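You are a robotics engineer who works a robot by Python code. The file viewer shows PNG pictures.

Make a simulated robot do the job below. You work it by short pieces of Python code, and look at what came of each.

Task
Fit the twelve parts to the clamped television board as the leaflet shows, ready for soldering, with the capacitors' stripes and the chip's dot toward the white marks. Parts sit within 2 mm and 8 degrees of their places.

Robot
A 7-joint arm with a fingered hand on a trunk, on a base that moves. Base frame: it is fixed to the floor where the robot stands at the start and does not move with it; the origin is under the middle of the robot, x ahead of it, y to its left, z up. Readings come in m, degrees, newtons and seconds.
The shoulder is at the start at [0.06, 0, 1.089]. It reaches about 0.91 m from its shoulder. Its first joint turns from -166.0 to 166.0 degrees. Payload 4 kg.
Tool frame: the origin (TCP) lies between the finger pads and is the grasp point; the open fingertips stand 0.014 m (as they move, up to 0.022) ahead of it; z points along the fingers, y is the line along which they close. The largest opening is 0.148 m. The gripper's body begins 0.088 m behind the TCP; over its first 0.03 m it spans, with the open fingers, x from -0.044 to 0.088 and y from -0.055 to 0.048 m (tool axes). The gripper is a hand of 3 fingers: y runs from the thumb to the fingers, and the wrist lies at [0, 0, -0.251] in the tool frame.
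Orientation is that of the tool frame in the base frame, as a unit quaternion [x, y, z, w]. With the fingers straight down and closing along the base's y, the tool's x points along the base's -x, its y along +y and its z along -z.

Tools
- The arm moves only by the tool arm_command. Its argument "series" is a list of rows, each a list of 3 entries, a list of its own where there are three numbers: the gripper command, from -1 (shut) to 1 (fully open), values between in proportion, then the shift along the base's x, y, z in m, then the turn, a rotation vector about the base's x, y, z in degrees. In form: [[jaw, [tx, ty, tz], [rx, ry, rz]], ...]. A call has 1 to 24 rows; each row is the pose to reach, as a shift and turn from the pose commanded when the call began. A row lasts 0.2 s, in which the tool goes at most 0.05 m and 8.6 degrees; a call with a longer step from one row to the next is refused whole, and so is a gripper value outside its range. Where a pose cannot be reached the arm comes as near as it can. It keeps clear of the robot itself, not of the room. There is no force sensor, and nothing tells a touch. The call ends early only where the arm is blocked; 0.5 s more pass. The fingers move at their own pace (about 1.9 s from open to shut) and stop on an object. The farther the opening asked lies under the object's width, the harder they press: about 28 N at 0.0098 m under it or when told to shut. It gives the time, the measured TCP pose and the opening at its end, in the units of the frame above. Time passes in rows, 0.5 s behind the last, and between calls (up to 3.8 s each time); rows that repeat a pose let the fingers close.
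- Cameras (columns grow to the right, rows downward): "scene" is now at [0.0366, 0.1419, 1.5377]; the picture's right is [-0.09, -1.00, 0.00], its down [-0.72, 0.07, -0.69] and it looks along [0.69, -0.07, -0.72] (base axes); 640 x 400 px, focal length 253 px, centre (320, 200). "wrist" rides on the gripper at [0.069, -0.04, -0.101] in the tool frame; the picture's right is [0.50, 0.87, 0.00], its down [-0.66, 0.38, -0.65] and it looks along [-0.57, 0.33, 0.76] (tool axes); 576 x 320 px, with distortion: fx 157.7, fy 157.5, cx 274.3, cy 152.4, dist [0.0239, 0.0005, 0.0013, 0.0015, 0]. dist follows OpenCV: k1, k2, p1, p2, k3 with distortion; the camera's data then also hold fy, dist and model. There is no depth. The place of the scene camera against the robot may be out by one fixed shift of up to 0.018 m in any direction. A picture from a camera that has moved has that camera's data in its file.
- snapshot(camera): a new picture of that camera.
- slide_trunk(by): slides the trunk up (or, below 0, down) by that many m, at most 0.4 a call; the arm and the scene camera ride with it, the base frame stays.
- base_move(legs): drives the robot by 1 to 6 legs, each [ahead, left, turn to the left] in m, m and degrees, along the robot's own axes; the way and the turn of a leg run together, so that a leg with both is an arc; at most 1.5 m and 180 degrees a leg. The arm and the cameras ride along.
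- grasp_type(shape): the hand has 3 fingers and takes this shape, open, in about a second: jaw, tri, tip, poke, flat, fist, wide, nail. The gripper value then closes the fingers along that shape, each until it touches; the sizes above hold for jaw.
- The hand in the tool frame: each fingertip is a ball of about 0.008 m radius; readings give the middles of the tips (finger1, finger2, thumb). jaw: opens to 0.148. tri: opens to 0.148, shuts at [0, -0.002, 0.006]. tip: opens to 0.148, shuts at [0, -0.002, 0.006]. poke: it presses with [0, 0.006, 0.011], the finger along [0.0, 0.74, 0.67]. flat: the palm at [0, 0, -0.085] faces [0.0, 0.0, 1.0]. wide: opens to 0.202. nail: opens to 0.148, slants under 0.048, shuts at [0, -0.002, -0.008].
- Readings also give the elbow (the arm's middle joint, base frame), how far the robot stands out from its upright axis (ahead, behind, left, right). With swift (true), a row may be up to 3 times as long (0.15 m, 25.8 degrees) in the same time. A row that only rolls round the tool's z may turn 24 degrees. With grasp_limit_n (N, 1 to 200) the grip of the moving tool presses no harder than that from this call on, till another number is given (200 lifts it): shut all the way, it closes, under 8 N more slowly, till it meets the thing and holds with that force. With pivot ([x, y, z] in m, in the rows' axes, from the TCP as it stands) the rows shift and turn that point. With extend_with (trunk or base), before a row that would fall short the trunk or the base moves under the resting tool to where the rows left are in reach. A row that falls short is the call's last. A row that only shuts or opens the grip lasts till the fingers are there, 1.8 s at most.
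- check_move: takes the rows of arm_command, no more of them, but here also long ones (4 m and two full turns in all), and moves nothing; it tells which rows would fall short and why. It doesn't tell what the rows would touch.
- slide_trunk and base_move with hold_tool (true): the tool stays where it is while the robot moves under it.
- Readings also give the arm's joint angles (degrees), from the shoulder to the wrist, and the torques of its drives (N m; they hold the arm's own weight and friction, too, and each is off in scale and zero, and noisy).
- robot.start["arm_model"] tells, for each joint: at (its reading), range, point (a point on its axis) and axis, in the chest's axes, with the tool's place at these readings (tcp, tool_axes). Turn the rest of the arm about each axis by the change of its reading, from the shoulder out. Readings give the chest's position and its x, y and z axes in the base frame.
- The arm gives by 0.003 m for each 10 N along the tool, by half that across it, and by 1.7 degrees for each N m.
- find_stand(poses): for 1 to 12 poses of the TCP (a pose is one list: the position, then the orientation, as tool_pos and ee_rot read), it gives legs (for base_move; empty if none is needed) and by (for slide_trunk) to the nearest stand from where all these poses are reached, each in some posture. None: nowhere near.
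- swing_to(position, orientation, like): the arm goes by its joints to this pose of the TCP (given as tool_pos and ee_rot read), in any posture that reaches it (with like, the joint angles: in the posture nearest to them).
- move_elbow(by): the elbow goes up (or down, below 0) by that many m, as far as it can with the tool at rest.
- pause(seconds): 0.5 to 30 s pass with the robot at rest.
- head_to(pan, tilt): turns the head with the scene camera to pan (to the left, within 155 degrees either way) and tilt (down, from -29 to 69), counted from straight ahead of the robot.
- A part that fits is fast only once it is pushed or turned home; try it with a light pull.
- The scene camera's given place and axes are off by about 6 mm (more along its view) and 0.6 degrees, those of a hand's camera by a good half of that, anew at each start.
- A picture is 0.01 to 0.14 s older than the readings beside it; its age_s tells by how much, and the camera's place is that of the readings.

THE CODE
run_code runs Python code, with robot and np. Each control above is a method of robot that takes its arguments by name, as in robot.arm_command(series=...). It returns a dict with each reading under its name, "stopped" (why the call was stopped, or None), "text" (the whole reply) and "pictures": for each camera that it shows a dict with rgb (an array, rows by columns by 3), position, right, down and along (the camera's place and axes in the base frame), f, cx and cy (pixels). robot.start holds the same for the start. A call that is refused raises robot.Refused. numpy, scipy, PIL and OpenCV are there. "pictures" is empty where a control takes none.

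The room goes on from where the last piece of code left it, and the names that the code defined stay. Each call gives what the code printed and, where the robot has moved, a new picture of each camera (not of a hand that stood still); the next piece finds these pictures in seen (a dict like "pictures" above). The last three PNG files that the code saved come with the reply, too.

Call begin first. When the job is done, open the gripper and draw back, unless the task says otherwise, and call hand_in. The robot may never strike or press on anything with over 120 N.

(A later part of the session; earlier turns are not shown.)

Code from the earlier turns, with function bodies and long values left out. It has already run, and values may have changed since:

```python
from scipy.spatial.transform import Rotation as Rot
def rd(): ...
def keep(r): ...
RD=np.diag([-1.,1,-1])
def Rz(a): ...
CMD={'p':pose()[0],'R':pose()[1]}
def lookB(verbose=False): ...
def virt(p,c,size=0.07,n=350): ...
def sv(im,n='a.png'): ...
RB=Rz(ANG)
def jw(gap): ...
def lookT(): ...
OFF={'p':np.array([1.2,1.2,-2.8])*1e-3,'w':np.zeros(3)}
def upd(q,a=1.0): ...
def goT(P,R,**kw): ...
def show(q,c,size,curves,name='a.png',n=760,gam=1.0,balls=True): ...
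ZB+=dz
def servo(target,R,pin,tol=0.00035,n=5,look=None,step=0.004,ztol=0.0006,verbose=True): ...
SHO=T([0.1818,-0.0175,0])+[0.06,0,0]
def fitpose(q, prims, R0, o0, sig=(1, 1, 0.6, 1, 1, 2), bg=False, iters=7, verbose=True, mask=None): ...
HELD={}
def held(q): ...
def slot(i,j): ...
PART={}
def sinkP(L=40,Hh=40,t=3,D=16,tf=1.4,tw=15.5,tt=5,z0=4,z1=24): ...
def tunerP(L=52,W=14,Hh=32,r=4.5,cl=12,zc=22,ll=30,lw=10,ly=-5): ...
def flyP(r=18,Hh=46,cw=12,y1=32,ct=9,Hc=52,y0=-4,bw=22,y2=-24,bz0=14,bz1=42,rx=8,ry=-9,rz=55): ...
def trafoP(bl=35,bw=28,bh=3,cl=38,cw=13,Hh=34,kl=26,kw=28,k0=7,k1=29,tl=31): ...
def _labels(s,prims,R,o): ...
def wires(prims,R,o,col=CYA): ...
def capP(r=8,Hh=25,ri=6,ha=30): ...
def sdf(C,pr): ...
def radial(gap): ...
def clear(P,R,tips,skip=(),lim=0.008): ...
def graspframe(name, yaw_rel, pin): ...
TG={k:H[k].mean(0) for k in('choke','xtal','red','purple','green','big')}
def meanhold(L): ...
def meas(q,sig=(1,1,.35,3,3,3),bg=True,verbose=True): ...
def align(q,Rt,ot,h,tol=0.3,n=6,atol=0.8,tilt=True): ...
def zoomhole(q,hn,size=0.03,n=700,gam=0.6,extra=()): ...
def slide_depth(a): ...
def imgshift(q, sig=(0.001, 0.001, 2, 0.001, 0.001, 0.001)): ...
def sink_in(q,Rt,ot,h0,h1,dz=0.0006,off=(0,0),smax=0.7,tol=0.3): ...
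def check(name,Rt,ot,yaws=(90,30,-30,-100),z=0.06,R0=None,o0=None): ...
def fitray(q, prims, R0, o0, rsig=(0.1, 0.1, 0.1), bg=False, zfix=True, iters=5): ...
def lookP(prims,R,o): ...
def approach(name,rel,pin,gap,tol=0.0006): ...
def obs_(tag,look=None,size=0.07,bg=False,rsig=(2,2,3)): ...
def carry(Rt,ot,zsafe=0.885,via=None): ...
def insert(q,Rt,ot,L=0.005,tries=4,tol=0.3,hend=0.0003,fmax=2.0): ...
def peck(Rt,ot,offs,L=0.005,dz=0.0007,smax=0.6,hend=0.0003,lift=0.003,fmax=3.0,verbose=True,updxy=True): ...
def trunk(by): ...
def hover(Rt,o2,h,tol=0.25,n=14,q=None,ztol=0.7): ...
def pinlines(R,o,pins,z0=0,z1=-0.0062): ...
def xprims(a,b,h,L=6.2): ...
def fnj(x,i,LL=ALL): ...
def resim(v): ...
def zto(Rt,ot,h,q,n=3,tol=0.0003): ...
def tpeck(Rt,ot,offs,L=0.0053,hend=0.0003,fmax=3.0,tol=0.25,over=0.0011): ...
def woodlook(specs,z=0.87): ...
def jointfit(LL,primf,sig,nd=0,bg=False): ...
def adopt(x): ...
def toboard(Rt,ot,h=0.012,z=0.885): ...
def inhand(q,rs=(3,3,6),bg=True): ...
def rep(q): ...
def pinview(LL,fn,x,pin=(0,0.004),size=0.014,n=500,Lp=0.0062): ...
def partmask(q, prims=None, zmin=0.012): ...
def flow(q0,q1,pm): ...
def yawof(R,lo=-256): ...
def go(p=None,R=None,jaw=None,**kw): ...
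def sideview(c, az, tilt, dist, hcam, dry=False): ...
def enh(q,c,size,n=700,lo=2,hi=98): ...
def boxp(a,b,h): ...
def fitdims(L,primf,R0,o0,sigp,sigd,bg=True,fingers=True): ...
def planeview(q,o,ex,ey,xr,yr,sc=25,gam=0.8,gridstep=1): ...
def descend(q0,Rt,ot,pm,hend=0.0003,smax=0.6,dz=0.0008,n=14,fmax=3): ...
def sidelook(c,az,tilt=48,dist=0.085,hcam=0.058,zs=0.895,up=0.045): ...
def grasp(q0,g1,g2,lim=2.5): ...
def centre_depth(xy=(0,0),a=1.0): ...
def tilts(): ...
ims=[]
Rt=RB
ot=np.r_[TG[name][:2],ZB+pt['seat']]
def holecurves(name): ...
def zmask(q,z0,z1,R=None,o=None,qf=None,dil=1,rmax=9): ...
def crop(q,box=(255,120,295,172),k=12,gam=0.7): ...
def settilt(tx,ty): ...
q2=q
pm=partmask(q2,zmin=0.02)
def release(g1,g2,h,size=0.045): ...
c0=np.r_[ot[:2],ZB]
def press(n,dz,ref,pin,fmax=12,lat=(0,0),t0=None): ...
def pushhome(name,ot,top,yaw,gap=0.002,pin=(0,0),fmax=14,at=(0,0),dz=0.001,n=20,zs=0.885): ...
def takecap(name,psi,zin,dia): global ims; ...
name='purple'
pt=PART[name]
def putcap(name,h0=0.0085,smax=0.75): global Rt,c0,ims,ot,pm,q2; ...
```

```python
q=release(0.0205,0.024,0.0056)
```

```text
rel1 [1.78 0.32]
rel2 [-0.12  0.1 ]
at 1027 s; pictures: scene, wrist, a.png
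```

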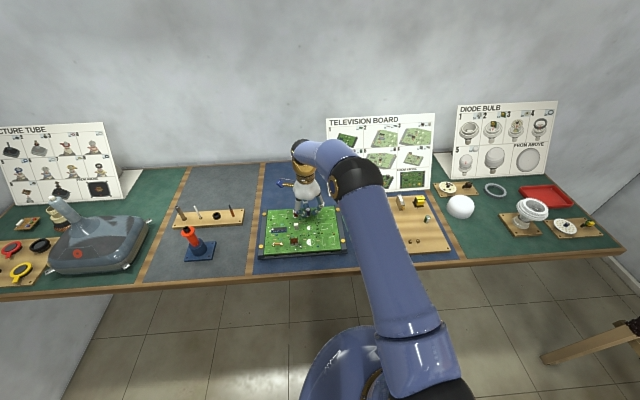

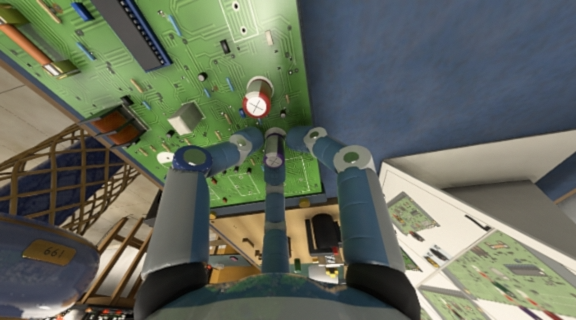

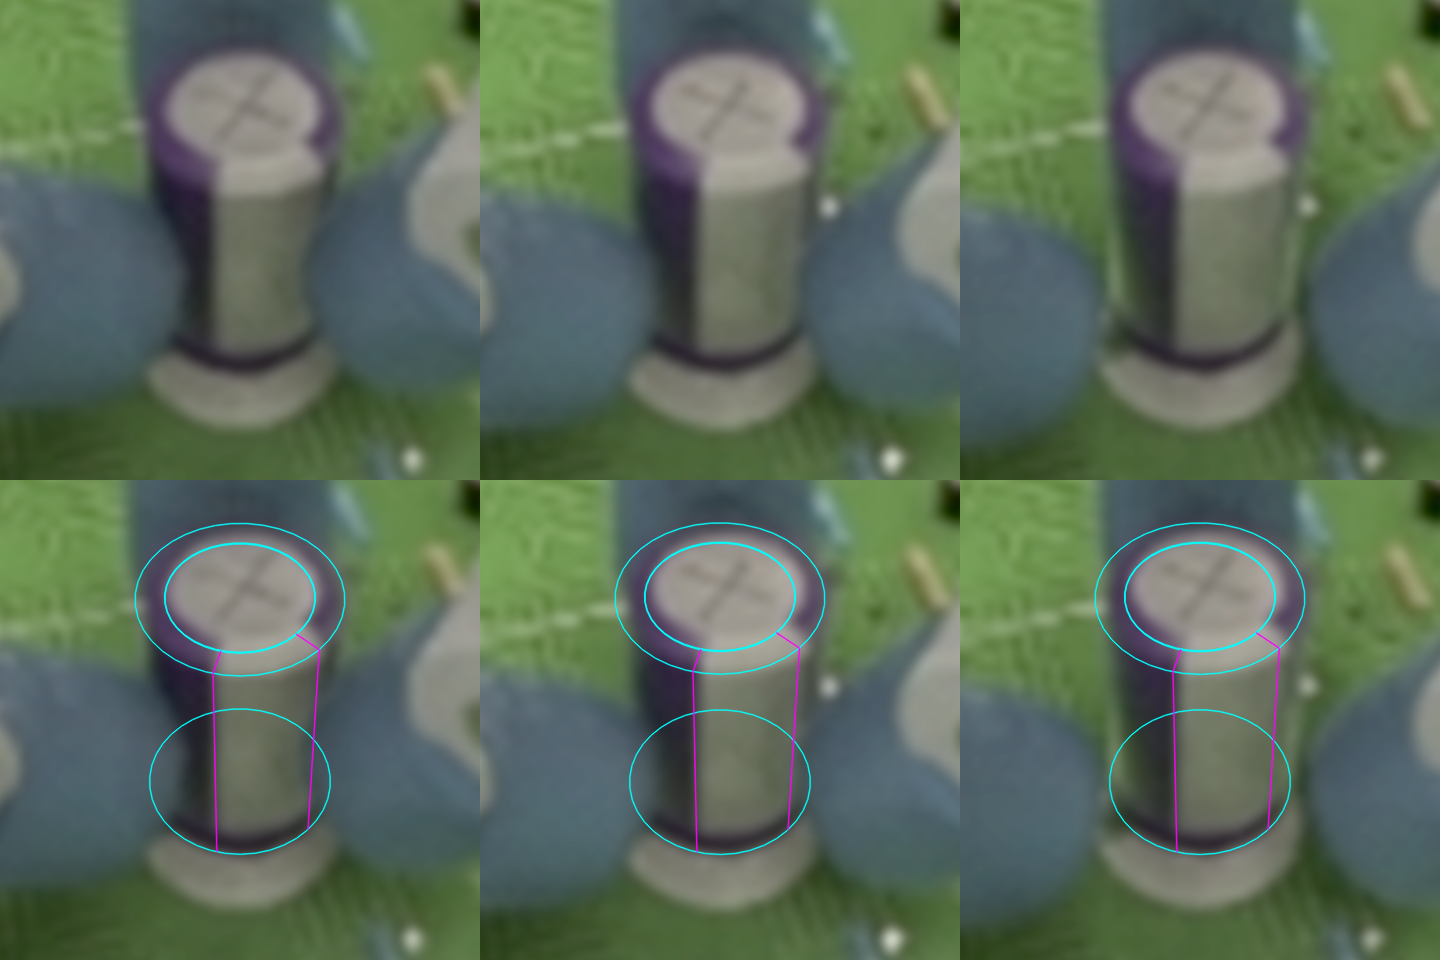

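```python
go(jaw=jw(0.028),hold=0);go(CMD['p']+[0,0,0.04],step=0.008,hold=0)
pt['R'],pt['o']=Rt,ot+[0,0,0.0058]
Lp=pushhome(name,ot,0.0258,-135,gap=0.001,at=(-0.0003,-0.0003))
go(jaw=0.5,hold=0);L=check(name,Rt,ot,yaws=(-150,-60,30),z=0.065)
```

```text
clear {}
  err mm [-0.22 -0.61 -0.86] deg [ 0.14 -0.2   0.13] n 39 tq -19.84 -5.41
  pos [-0.53 -0.25  7.85] lag [-0.4  0.1 -0.1] F~ 1.0 n 38
  pos [-0.28 -0.12  7.36] lag [-0.3  0.2  0.4] F~ 0.9 n 39
  pos [-0.14 -0.03  6.07] lag [-0.2  0.3  0.1] F~ 0.1 n 46
  pos [-0.14 -0.95  6.09] lag [-0.2 -0.7  1.1] F~ 0.7 n 40
  pos [ 0.15 -0.57  5.75] lag [ 0.  -0.7  1.8] F~ 3.4 n 44
  pos [ 0.46 -0.2   5.34] lag [ 0.4 -0.6  2.4] F~ 5.3 n 38
  pos [-0.1  -0.17  4.37] lag [ 0.  -0.6  2.4] F~ 5.3 n 40
  pos [ 0.2  -0.04  4.07] lag [ 0.3 -0.5  3.1] F~ 6.8 n 43
  pos [0.58 0.61 3.62] lag [0.7 0.2 3.7] F~ 7.2 n 43
  pos [0.13 0.68 2.15] lag [0.4 0.5 3.2] F~ 6.2 n 43
  pos [-0.07  0.03  1.25] lag [0.3 0.1 3.3] F~ 6.5 n 42
  pos [0.29 0.15 1.29] lag [0.6 0.2 4.3] F~ 8.6 n 40
  pos [0.1  0.08 1.16] lag [0.4 0.2 5.2] F~ 10.1 n 45
  pos [0.04 0.11 1.21] lag [0.4 0.2 6.3] F~ 10.4 n 41
  pos [0.36 0.29 1.03] lag [0.7 0.4 7.1] F~ 12.2 n 38
  pos [0.2  0.35 1.02] lag [0.5 0.4 8.1] F~ 16.0 n 44
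fit [-0.01  0.26 -0.47  0.84 -0.   -1.03] sd [0.11 0.13 0.1  0.32 0.3  0.73] rms 7.38 it 1
purple offset mm [-0.01  0.26  0.03] deg [ 0.8 -0.  -1. ] [71, 60, 50]
at 1060 s; pictures: scene, wrist, a.png
```

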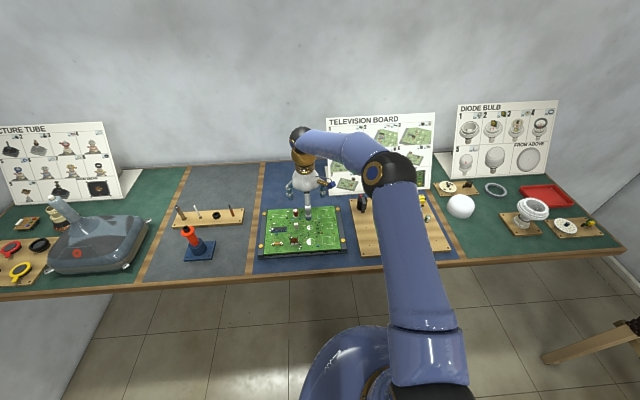

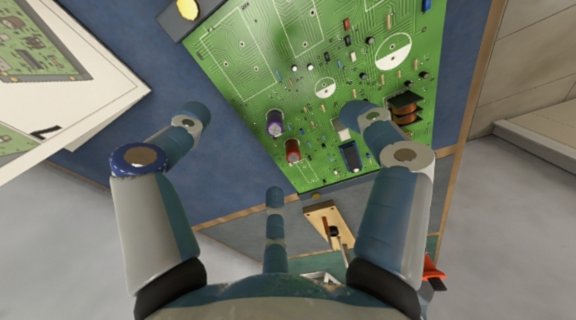

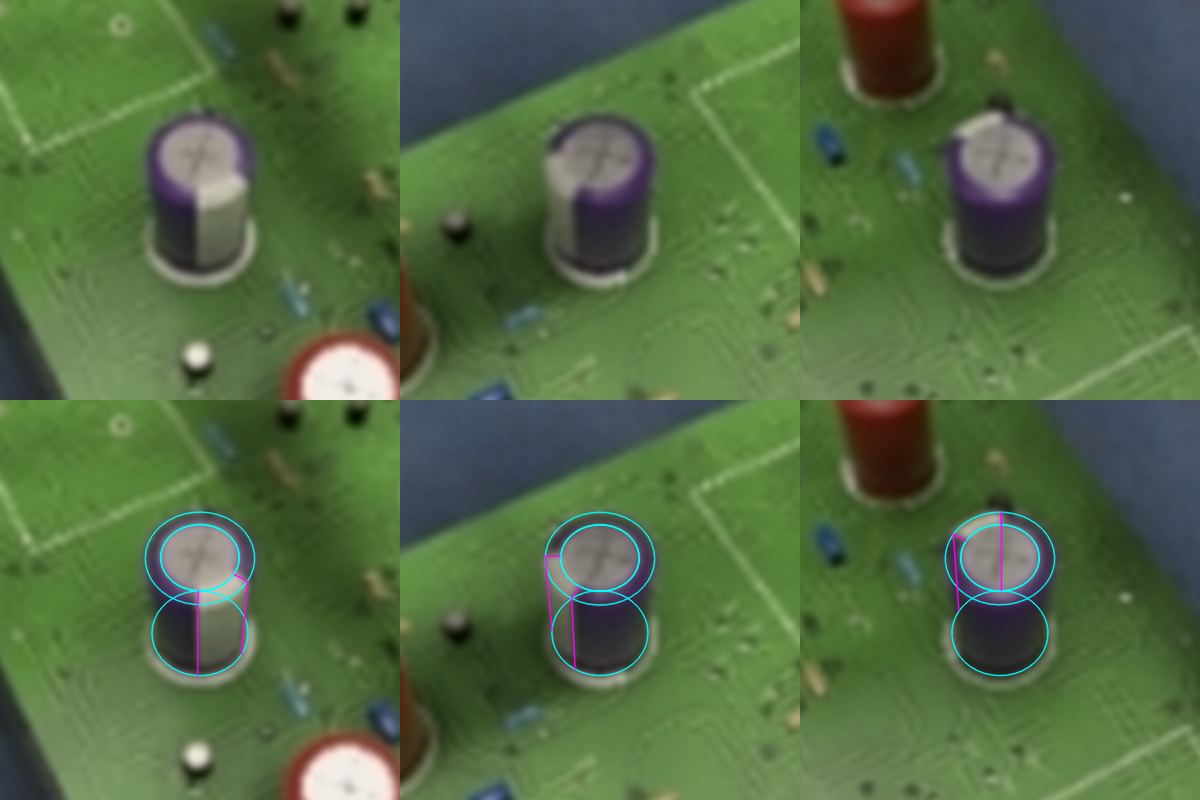

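```python
name='green';pt=PART[name];q0,q=takecap(name,-120,22,0.0177)
```

```text
clear tray {('green', 0): np.float64(4.8), ('green', 1): np.float64(4.8), ('green', 2): np.float64(4.8)}
[-0.5859 -0.2183  0.    ]
  err mm [-0.78  0.92  0.34] deg [ 0.19 -0.15 -0.11] n None tq -19.75 -4.75
  err mm [ 0.25  0.4  -0.08] deg [-0.33  0.38 -0.12] n None tq -19.68 -4.71
[0.4082 0.4642 0.    ] [1.6 0.2 1.8 1.9 1.4]
in hand [ 0.006  -0.4713 21.9238]
g1 [0.11 0.01] [[16.3, 9.1, 5.6], [-15.9, 7.9, 3.6], [-0.2, -18.5, 5.9]]
g2 [ 1.22 -0.97] 0.0171 [[13.2, 8.0, 5.8], [-13.8, 6.9, 6.3], [-0.2, -15.5, 5.1]]
lift [-0.05  0.01] -19.44
lift [-0.02  0.01] -19.78
lift [-0.01 -0.02] -19.61
top [-0.26  1.41 -0.01] foot [-0.44  0.72 -0.01] tilt [0.4 1.7] [ 0.2 -0.5]
centre at fingers [-0.52  0.55] slide -1.24 -> [-0.06 -0.15 20.91]
centre at fingers [0.11 0.14] slide 0.05 -> [-0.06 -0.16 20.94]
centre at fingers [0.09 0.16] slide -0.01 -> [-0.06 -0.16 20.94]
(array([0.6, 1.2]), np.float64(-30.2))
at 1078 s; pictures: scene, wrist, a.png
```

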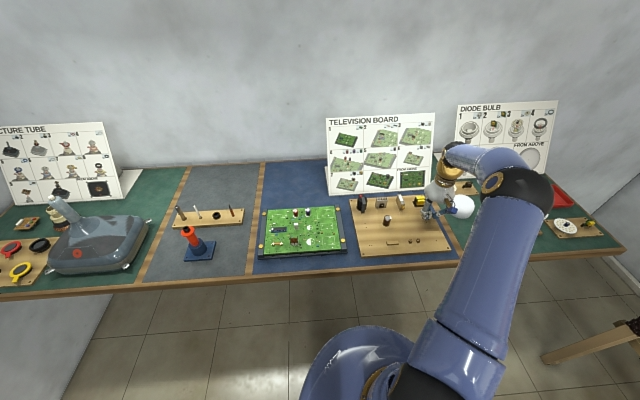

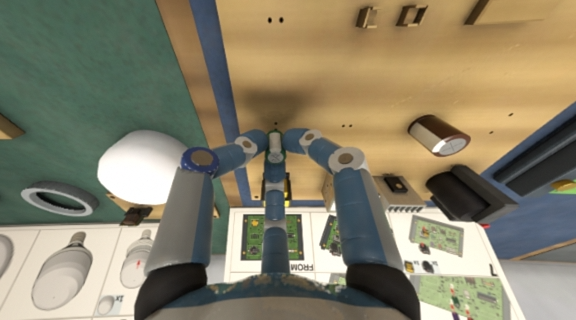

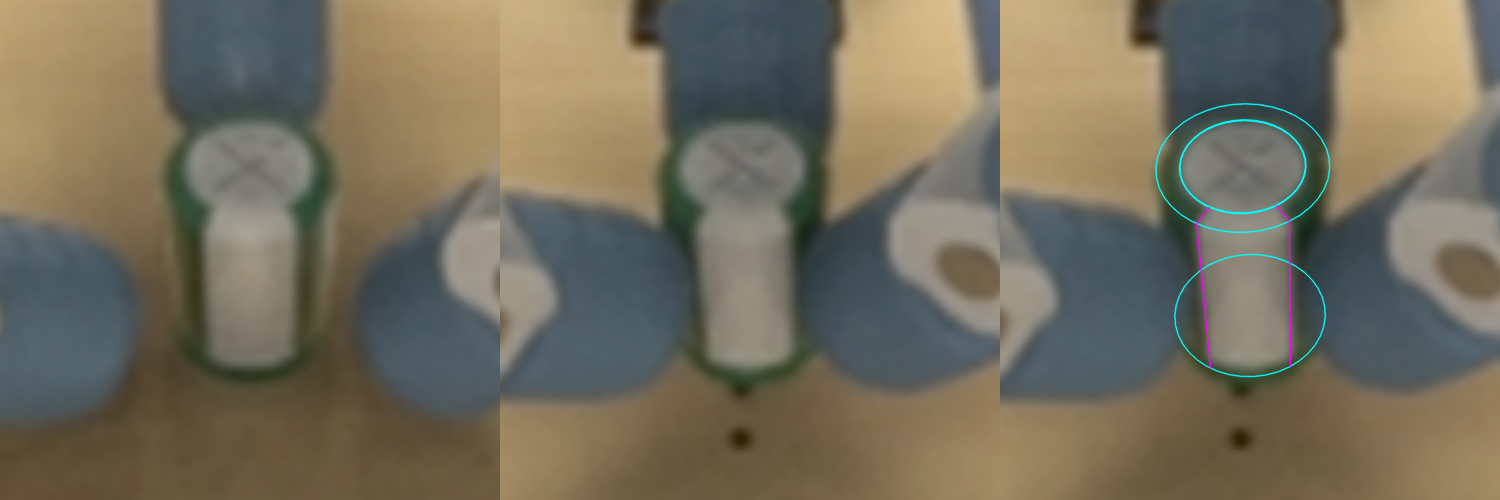

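```python
q=putcap(name,smax=0.7)
```

```text
clear {('cans', 1): np.float64(2.4), ('cans', 2): np.float64(5.3)}
  part err mm [-0.27 -0.91 13.92] deg [ 0.09  0.06 -0.24] tq -18.1 tips [[12.2, 7.7, 5.4], [-14.3, 6.8, 6.5], [0.3, -16.6, 6.2]] t 1083.2
board fit [-0.0577 -0.8811 -0.0178]
centre at fingers [ 0.06 -0.28] slide 0.33 -> [-0.17 -0.55 21.07]
(array([0.6, 1.2]), np.float64(-29.8))
 hover [-0.28  0.07  8.83] [ 0.   0.1 -0.1] moves 8 
   [-0.29  0.16  7.54] yaw -0.1 flow [ 0.1  -0.29] dtq -0.2 32
   [-0.25  0.26  7.63] yaw -0.1 flow [-0.05 -0.34] dtq 0.5 32
   [-0.19  0.47  6.7 ] yaw -0.1 flow [ 0.13 -0.4 ] dtq 0.5 31
   [-0.39 -0.43  6.01] yaw -0.1 flow [ 1.06 -0.34] dtq 0.6 33
at 1092 s; pictures: scene, wrist, a.png
```

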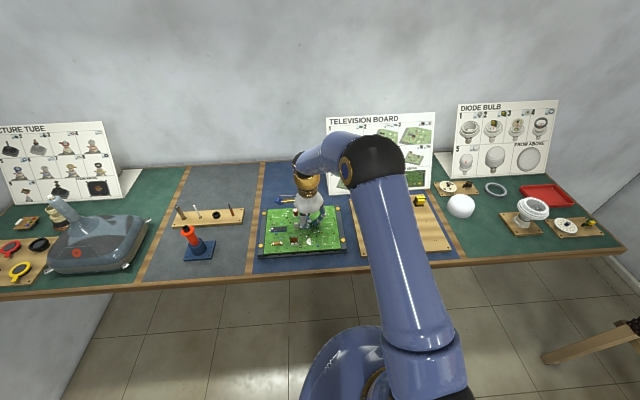

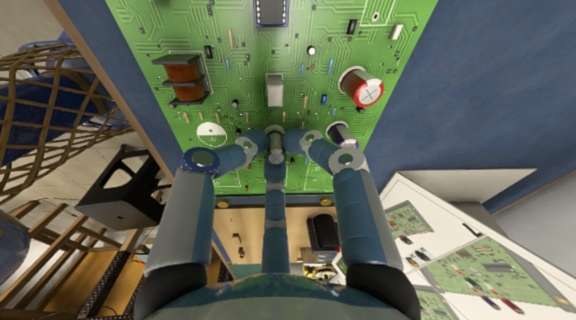

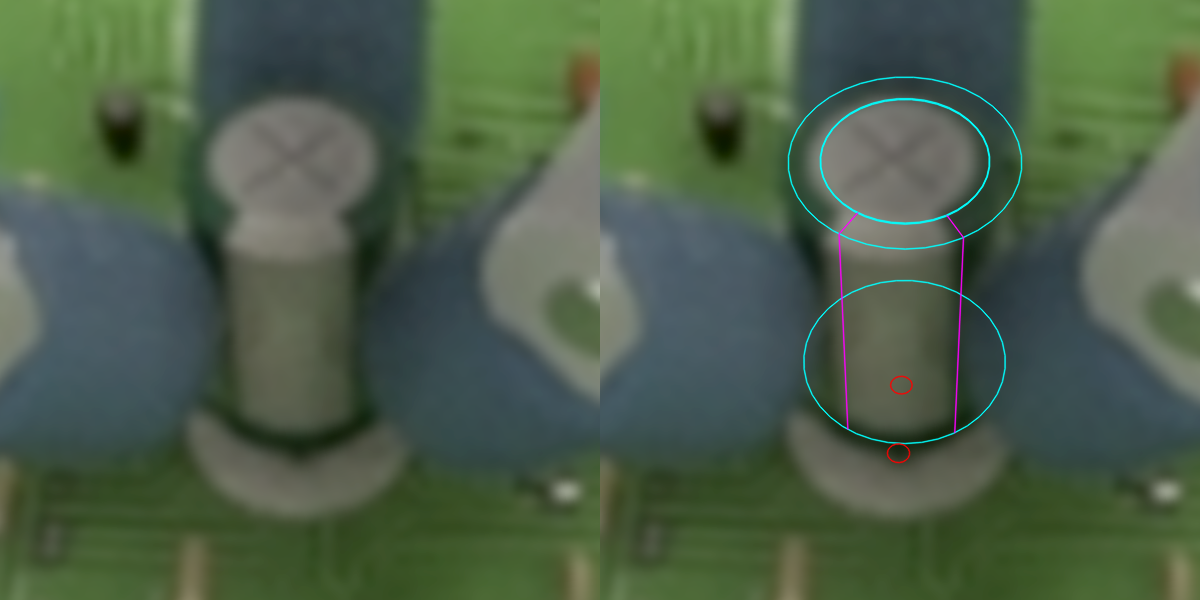

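```python
for k in range(2):
    trunk(-0.0007);q=lookB();print(((held(q)[1]-ot)*1e3).round(2),flow(q2,q,pm).round(2),round(q['tq'][1]-q2['tq'][1],1),rd()['fingertips'])
show(q,ot+[0,0,0.016],0.05,wires(HELD['prims'],Rt,ot+[0,0,0.0058])+holecurves(name),gam=0.75,balls=False,n=600)
```

```text
[-0.34 -0.48  5.69] [ 1.18 -0.28] 1.6 [[0.0133, 0.0084, 0.0065], [-0.0142, 0.008, 0.0065], [-0.0002, -0.0154, 0.0051]]
[-0.28 -0.34  5.18] [ 1.36 -0.31] 1.8 [[0.013, 0.0092, 0.0051], [-0.0142, 0.008, 0.0065], [-0.0002, -0.0154, 0.0051]]
at 1093 s; pictures: scene, wrist, a.png
```

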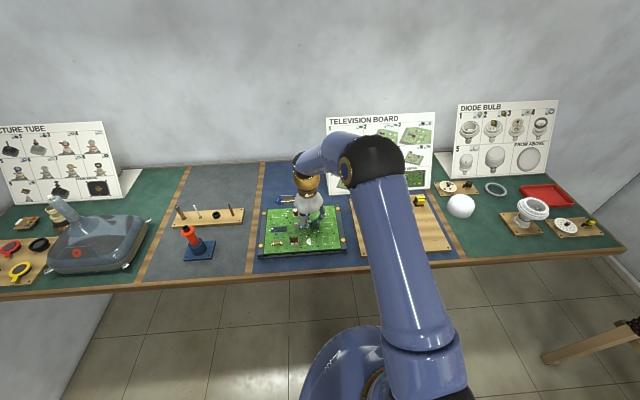

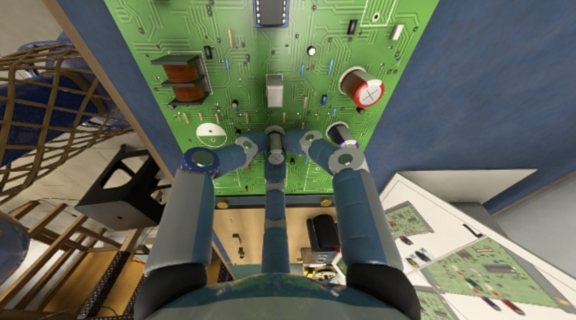

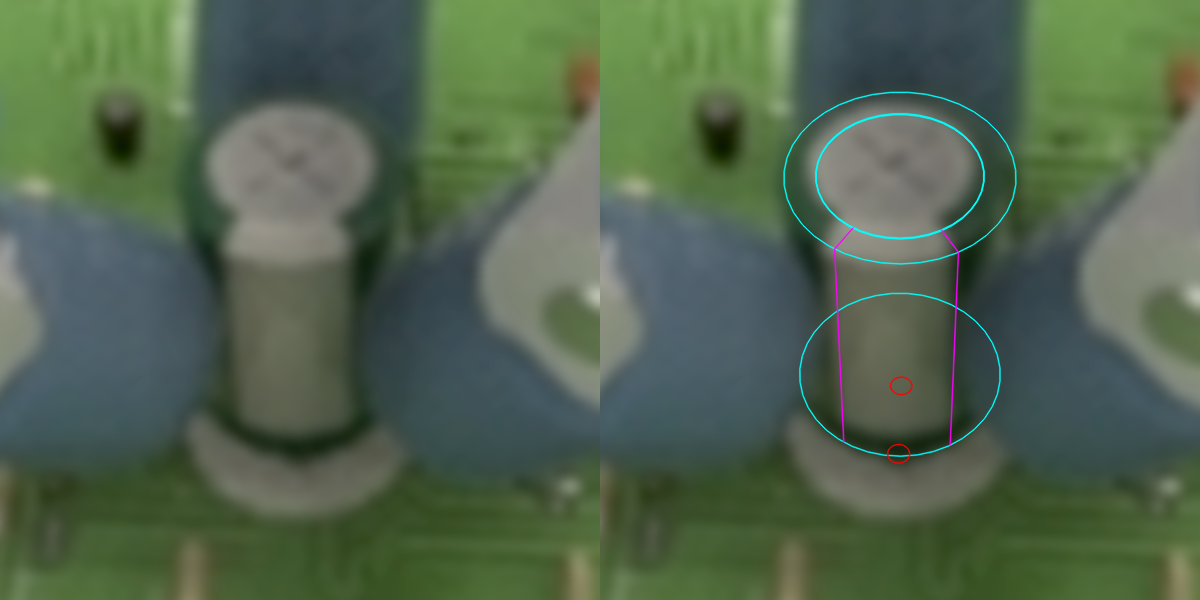

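```python
go(CMD['p']+[0,0,0.0035],step=0.0015,hold=3);q=lookB();f_=flow(q2,q,pm);print('lifted',((held(q)[1]-ot)*1e3).round(2),f_.round(2))
HELD['o']=HELD['o']+[0.00025,0.00043,-0.7*f_[0]*1e-3];slide_depth(0.0008);print(HELD['o']*1e3)
q=hover(Rt,ot,0.008,q=q,tol=0.3);q2=q;pm=partmask(q2,zmin=0.02);print()
a=show(q,ot+[0,0,0.016],0.05,wires(HELD['prims'],*held(q))+holecurves(name),gam=0.75,balls=False,n=500,name=None)
q=descend(q2,Rt,ot,pm,smax=0.7)
b=show(q,ot+[0,0,0.016],0.05,wires(HELD['prims'],Rt,ot+[0,0,0.0055])+holecurves(name),gam=0.75,balls=False,n=500,name=None);sv(np.vstack([a,b]))
```

```text
lifted [-0.93 -0.26  8.02] [ 0.54 -0.24]
[-0.3293  0.1164 21.3347]
 hover [ 0.04 -0.26  7.66] [ 0.   0.  -0.1] moves 6 
   [ 0.01 -0.15  6.99] yaw -0.1 flow [-0.47  0.56] dtq 0.1 30
   [ 0.14 -0.02  6.27] yaw -0.1 flow [-0.3   0.51] dtq 0.7 28
   [0.13 0.06 5.49] yaw -0.1 flow [0.06 0.69] dtq 1.0 31
   [0.13 0.06 5.45] yaw -0.1 flow [0.07 0.71] dtq 0.8 31
   [0.15 0.14 4.58] yaw -0.1 flow [0.43 0.7 ] dtq 1.7 31
   [0.25 0.14 3.59] yaw -0.2 flow [1.28 0.38] dtq 1.4 28
at 1102 s; pictures: scene, wrist, a.png
```

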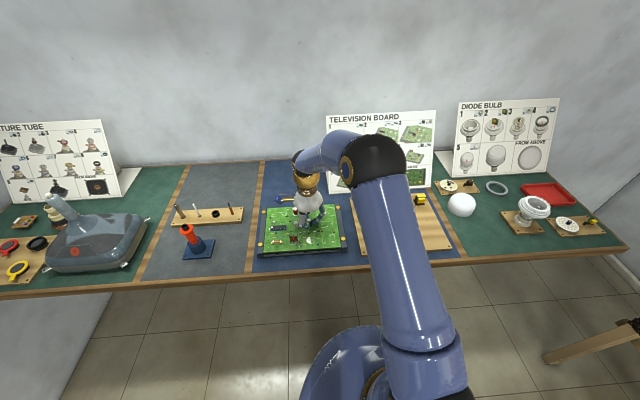

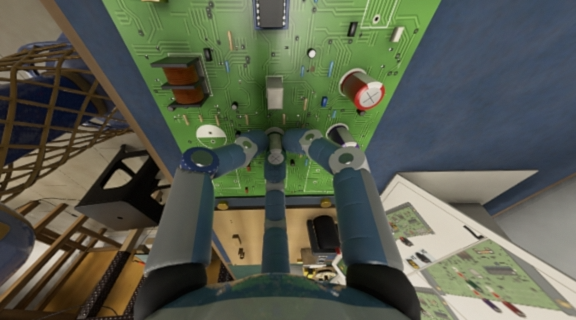

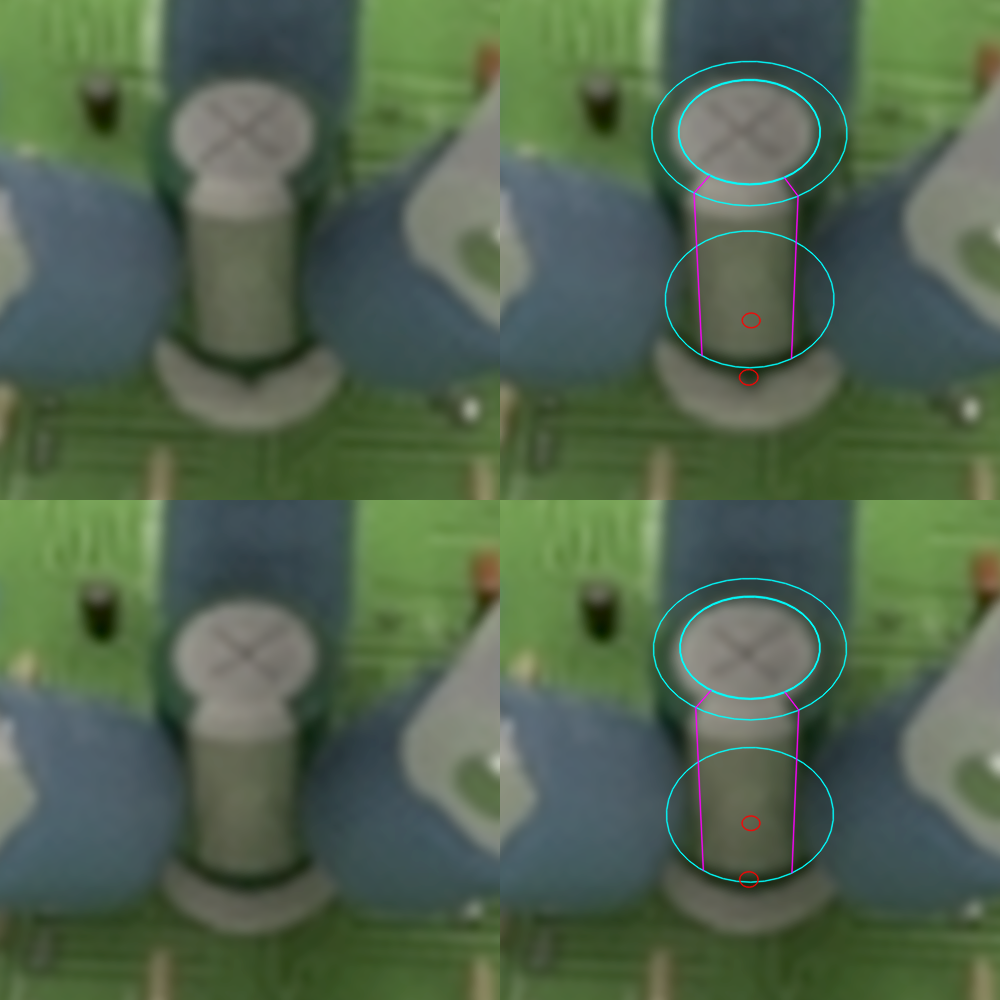

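```python
q=release(0.0205,0.024,0.005)
import shutil;shutil.copy('a.png','b.png')
R2,o2,v=fitpose(q,pt['prims'],Rt,ot+[0,0,0.005],(1,1,.5,3,3,3),bg=True);tl=Rot.from_matrix(R2@Rt.T).as_rotvec(degrees=True);print((o2-ot)*1e3,tl)
if np.linalg.norm(tl[:2])<4:
    go(jaw=jw(0.027),hold=0);go(CMD['p']+[0,0,0.04],step=0.008,hold=0)
    pt['R'],pt['o']=Rt,ot+[0,0,0.0053]
    Lp=pushhome(name,ot,0.0257,-120,gap=0.001)
    go(jaw=0.5,hold=0);L=check(name,Rt,ot,yaws=(-150,-60,30),z=0.065)
```

```text
rel1 [0.49 0.01]
rel2 [-0.09  0.18]
fit [-0.01 -0.11  0.23 -2.41  0.98 -0.23] sd [0.27 0.37 0.35 0.71 0.63 1.12] rms 7.02 it 2
[-0.0113 -0.1075  5.2334] [-2.4105  0.9789 -0.2347]
clear {}
  err mm [-0.99 -0.25 -1.81] deg [0.07 0.18 0.11] n 34 tq -17.32 -5.05
  err mm [ 0.64  0.29 -0.22] deg [-0.24 -0.11  0.09] n 36 tq -17.4 -5.07
  err mm [-0.22  0.34 -0.53] deg [-0.25 -0.09  0.09] n 30 tq -17.38 -5.17
  pos [0.63 0.08 7.24] lag [ 0.9 -0.3 -0.5] F~ -0.0 n 35
  pos [0.71 0.19 6.9 ] lag [ 1.2 -0.1  0.1] F~ -0.3 n 32
  pos [-0.38  0.31  6.18] lag [0.4 0.1 0.4] F~ 1.6 n 34
  pos [0.3  0.18 6.02] lag [ 1.1 -0.1  1.3] F~ 1.7 n 36
  pos [ 0.26 -0.06  5.52] lag [ 1.  -0.3  1.8] F~ 3.4 n 32
  pos [ 0.26 -0.05  5.51] lag [ 1.  -0.3  2.7] F~ 3.6 n 33
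  pos [0.44 0.8  5.18] lag [1.2 0.6 3.4] F~ 4.1 n 34
  pos [-0.67 -0.55  4.13] lag [ 0.2 -0.5  3.4] F~ 4.9 n 35
  pos [-0.62 -0.9   3.56] lag [ 0.  -1.   3.8] F~ 5.7 n 33
  pos [-0.48 -0.22  3.17] lag [-0.1 -0.7  4.4] F~ 6.8 n 33
  pos [-0.54 -0.46  1.5 ] lag [-0.3 -1.   3.7] F~ 6.3 n 31
  pos [-0.44 -0.14  0.94] lag [-0.4 -0.9  4.2] F~ 6.8 n 34
  pos [ 0.33 -0.15  0.86] lag [ 0.3 -0.9  5.1] F~ 9.2 n 33
  pos [ 0.49 -0.15  0.83] lag [ 0.5 -0.9  6.1] F~ 10.8 n 30
  pos [ 0.33 -0.17  0.78] lag [ 0.5 -0.9  7. ] F~ 13.4 n 31
  pos [ 0.29 -0.22  0.62] lag [ 0.5 -1.   7.9] F~ 15.5 n 34
fit [-0.05  0.79 -0.23  0.85  0.12 -0.02] sd [0.11 0.13 0.1  0.33 0.31 0.68] rms 7.35 it 2
green offset mm [-0.05  0.79  0.27] deg [ 0.8  0.1 -0. ] [62, 56, 57]
at 1135 s; pictures: scene, wrist, b.png, a.png
```

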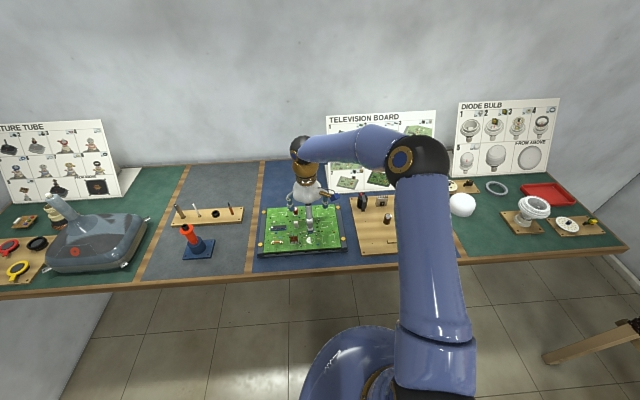

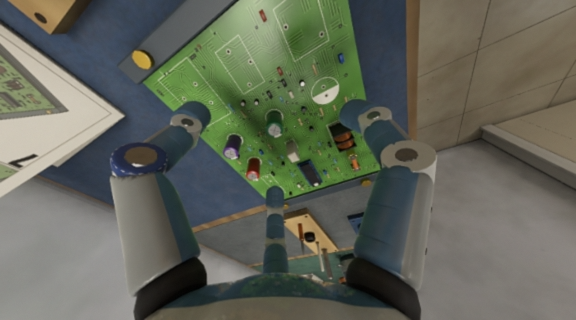

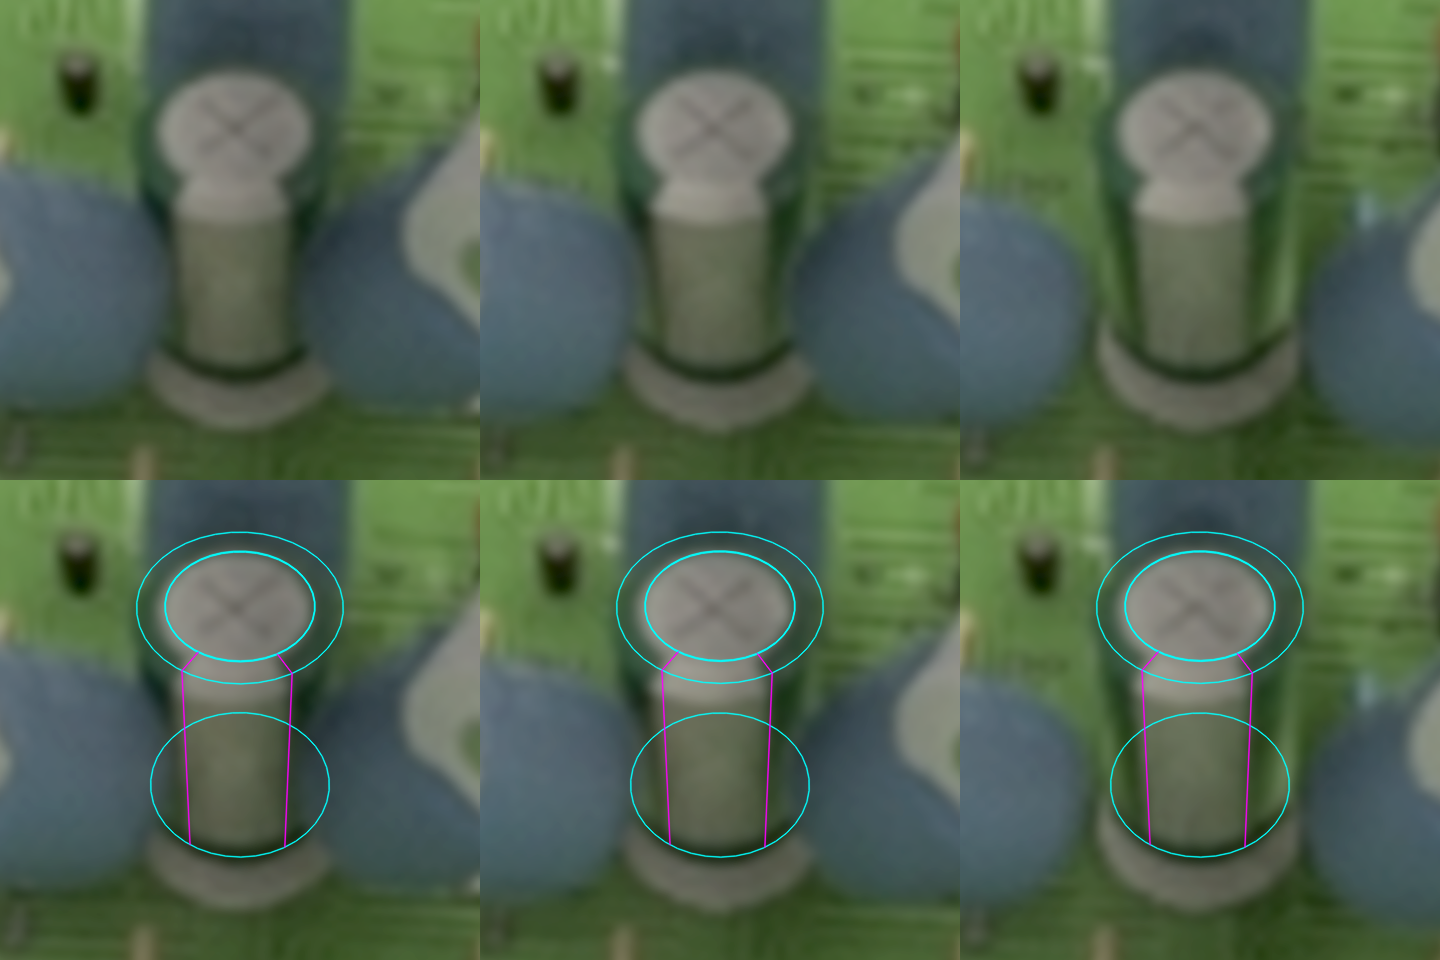

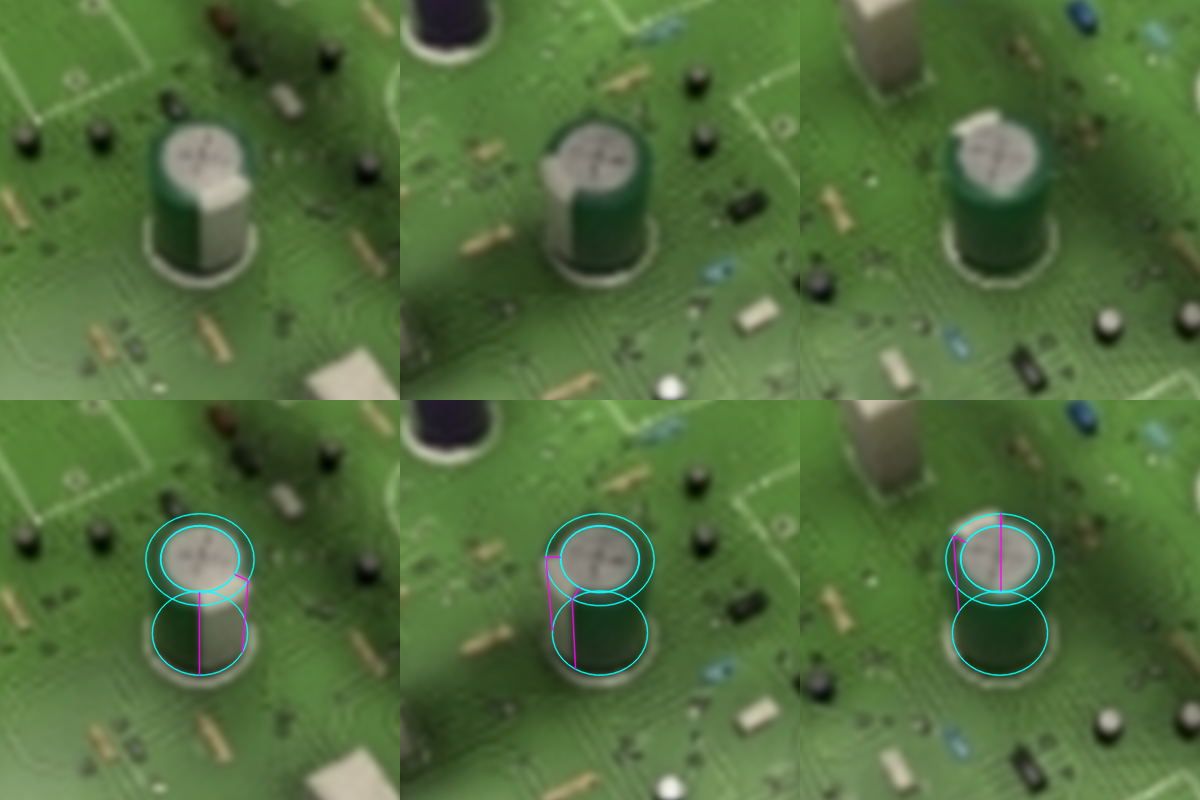

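```python
name='big';pt=PART[name];q0,q=takecap(name,-135,25,0.0245)
```

```text
clear tray {('big', 0): np.float64(4.8), ('big', 1): np.float64(4.8), ('big', 2): np.float64(4.8)}
[0.9814 0.218  0.    ]
  err mm [-0.09  0.97  0.77] deg [-0.15  0.05  0.18] n None tq -17.84 -3.83
  err mm [-0.22 -0.54  0.03] deg [-0.16  0.04  0.17] n None tq -17.56 -3.95
  err mm [ 0.86 -0.64 -0.14] deg [-0.13  0.04  0.19] n None tq -17.73 -3.97
  err mm [1.16 0.74 1.07] deg [-0.11 -0.03 -0.3 ] n None tq -17.46 -4.07
[ 0.0761 -0.0399  0.    ] [-1.8 -1.  -1.2  0.3 -0.4 -1.   1.1]
in hand [ 1.3412  0.3066 26.0713]
g1 [0.54 0.89] [[19.2, 10.9, 5.7], [-19.5, 10.9, 5.7], [-0.3, -22.5, 5.4]]
g2 [1.68 0.27] 0.0233 [[16.6, 10.2, 5.4], [-16.8, 10.2, 4.4], [0.2, -17.8, 5.8]]
lift [-0.02 -0.04] -18.04
lift [-0.06 -0.04] -17.5
lift [-0.07 -0.05] -17.31
top [-1.29  0.57 -0.  ] foot [-0.93 -0.1  -0.  ] tilt [-0.7  1.2] [ 0.1 -0.1]
centre at fingers [-0.02  0.51] slide -0.48 -> [ 0.44 -0.02 25.67]
centre at fingers [0.33 0.32] slide 0.21 -> [ 0.44 -0.   25.84]
centre at fingers [0.17 0.41] slide -0.11 -> [ 0.44 -0.01 25.75]
(array([-0.6,  1.1]), np.float64(-44.4))
at 1154 s; pictures: scene, wrist, a.png
```

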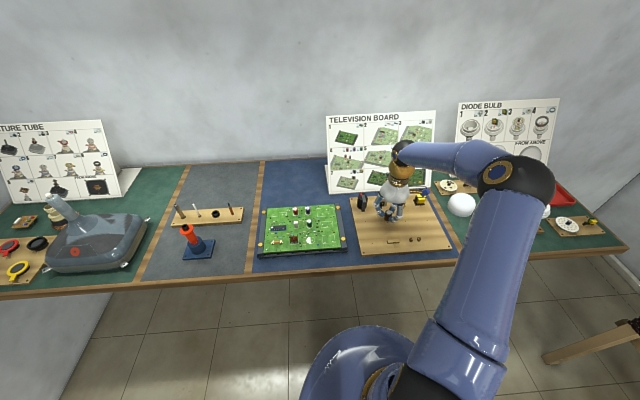

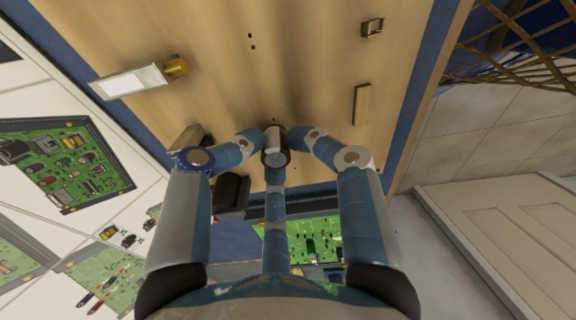

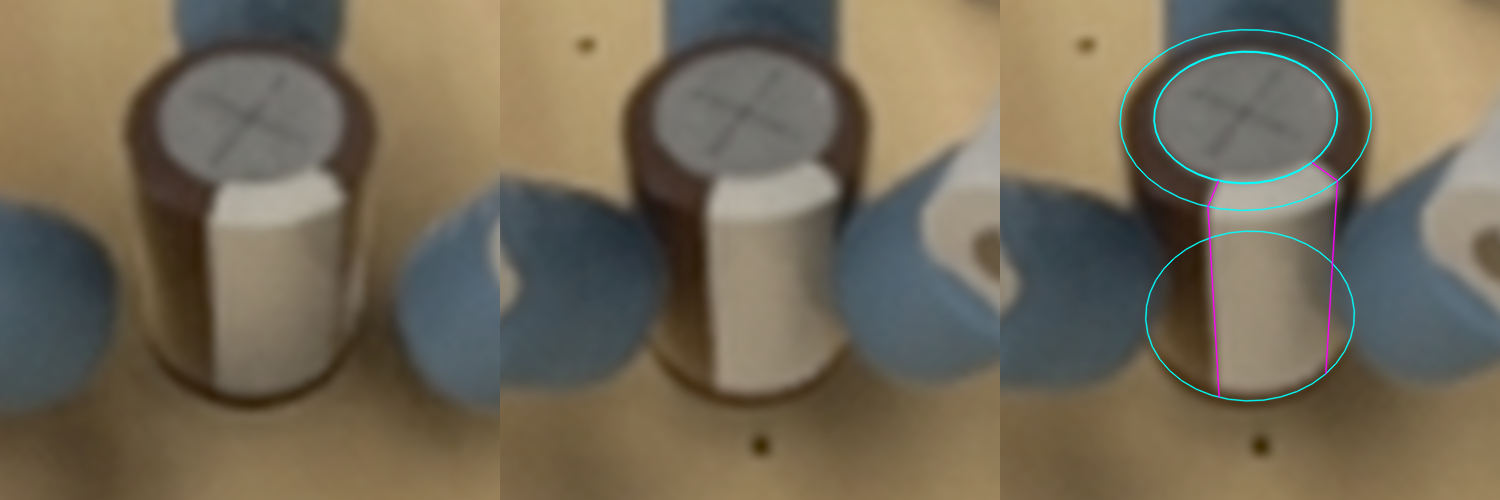

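```python
Rh=RB@HELD['R'].T;print(clear(np.r_[TG[name][:2],ZB+0.006]-Rh@HELD['o'],Rh,radial(0.036),[name]))
q=putcap(name,smax=0.8)
show(q,ot+[0,0,0.02],0.06,wires(HELD['prims'],Rt,ot+[0,0,0.0055])+holecurves(name),gam=0.75,balls=False,n=600);
```

```text
{}
clear {('cans', 0): np.float64(6.6)}
  part err mm [-1.05 -1.15 13.39] deg [ 0.36 -0.04 -0.19] tq -15.64 tips [[17.7, 9.2, 5.5], [-16.6, 9.1, 5.4], [0.2, -17.8, 5.8]] t 1162.2
board fit [ 0.2956 -0.2771 -0.0062]
centre at fingers [0.37 0.24] slide 0.35 -> [ 0.5  -0.1  25.89]
(array([-0.6,  1.1]), np.float64(-44.3))
 hover [ 0.11 -0.39  8.6 ] [ 0.3  0.  -0.2] moves 9 
   [ 0.17 -0.29  8.11] yaw -0.3 flow [ 0.02 -0.  ] dtq 0.3 25
   [ 0.29 -0.23  6.69] yaw -0.3 flow [0.02 0.  ] dtq -0.0 25
   [ 0.21 -0.47  6.68] yaw -0.2 flow [0.65 0.31] dtq 0.6 25
   [ 0.22 -0.54  6.07] yaw -0.3 flow [1.23 0.7 ] dtq 0.3 25
at 1171 s; pictures: scene, wrist, a.png
```

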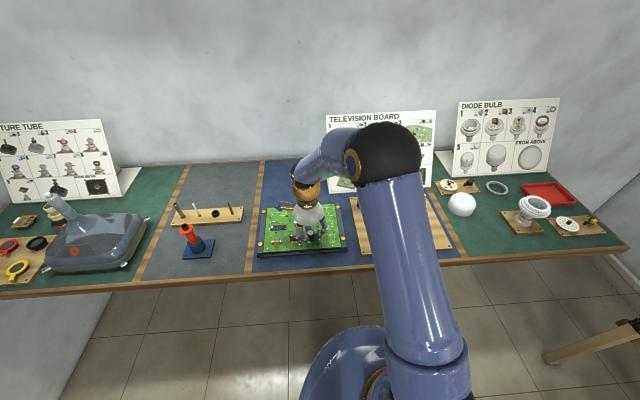

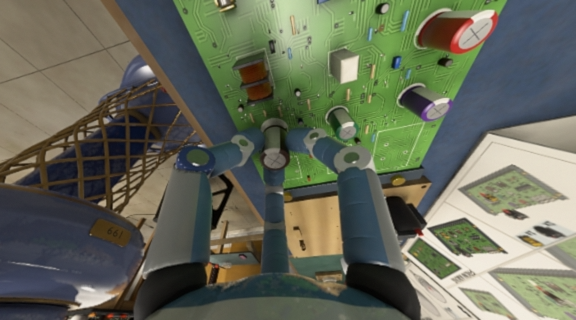

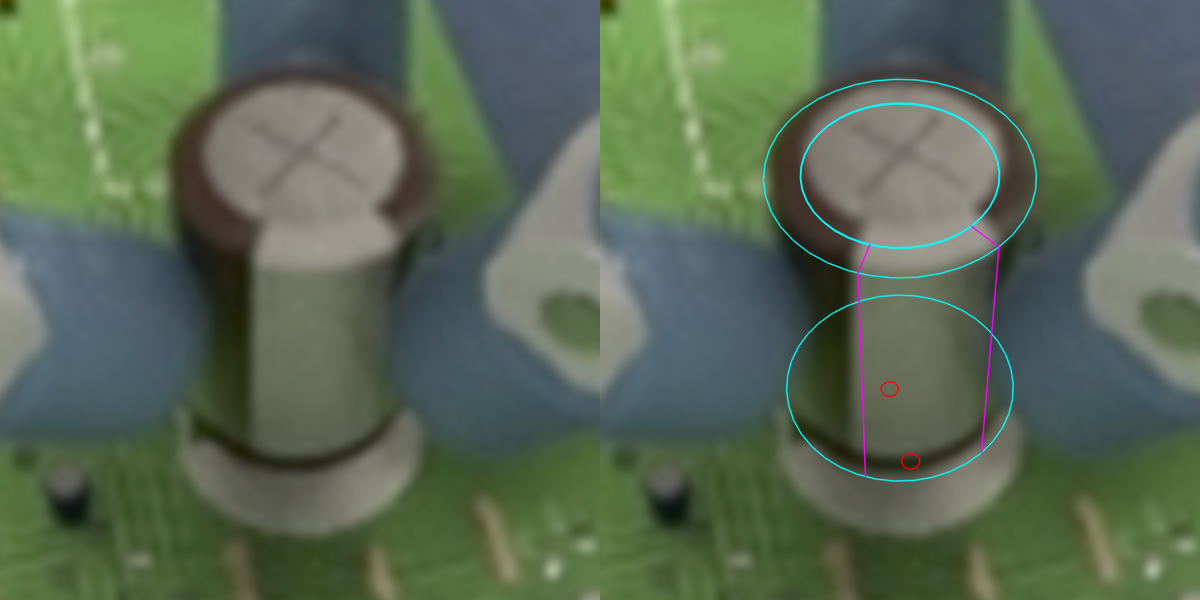

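```python
for k in range(2):
    trunk(-0.0008);q=lookB();print(((held(q)[1]-ot)*1e3).round(2),flow(q2,q,pm).round(2),round(q['tq'][1]-q2['tq'][1],1),rd()['fingertips'])
a=show(q2,held(q2)[1]+[0,0,0.014],0.06,wires(HELD['prims'],*held(q2))+holecurves(name),gam=0.75,balls=False,n=550,name=None)
b=show(q,ot+[0,0,0.02],0.06,wires(HELD['prims'],Rt,ot+[0,0,0.0055])+holecurves(name),gam=0.75,balls=False,n=550,name=None);sv(np.vstack([a,b]))
```

```text
[ 0.29 -0.58  5.07] [1.46 0.45] 1.0 [[0.0167, 0.009, 0.0048], [-0.0168, 0.0087, 0.0048], [0.0002, -0.0178, 0.0058]]
[ 0.19 -0.56  4.77] [1.8  0.51] 1.7 [[0.0157, 0.0087, 0.0049], [-0.0168, 0.0087, 0.0048], [0.0002, -0.0178, 0.0058]]
at 1172 s; pictures: scene, wrist, a.png
```

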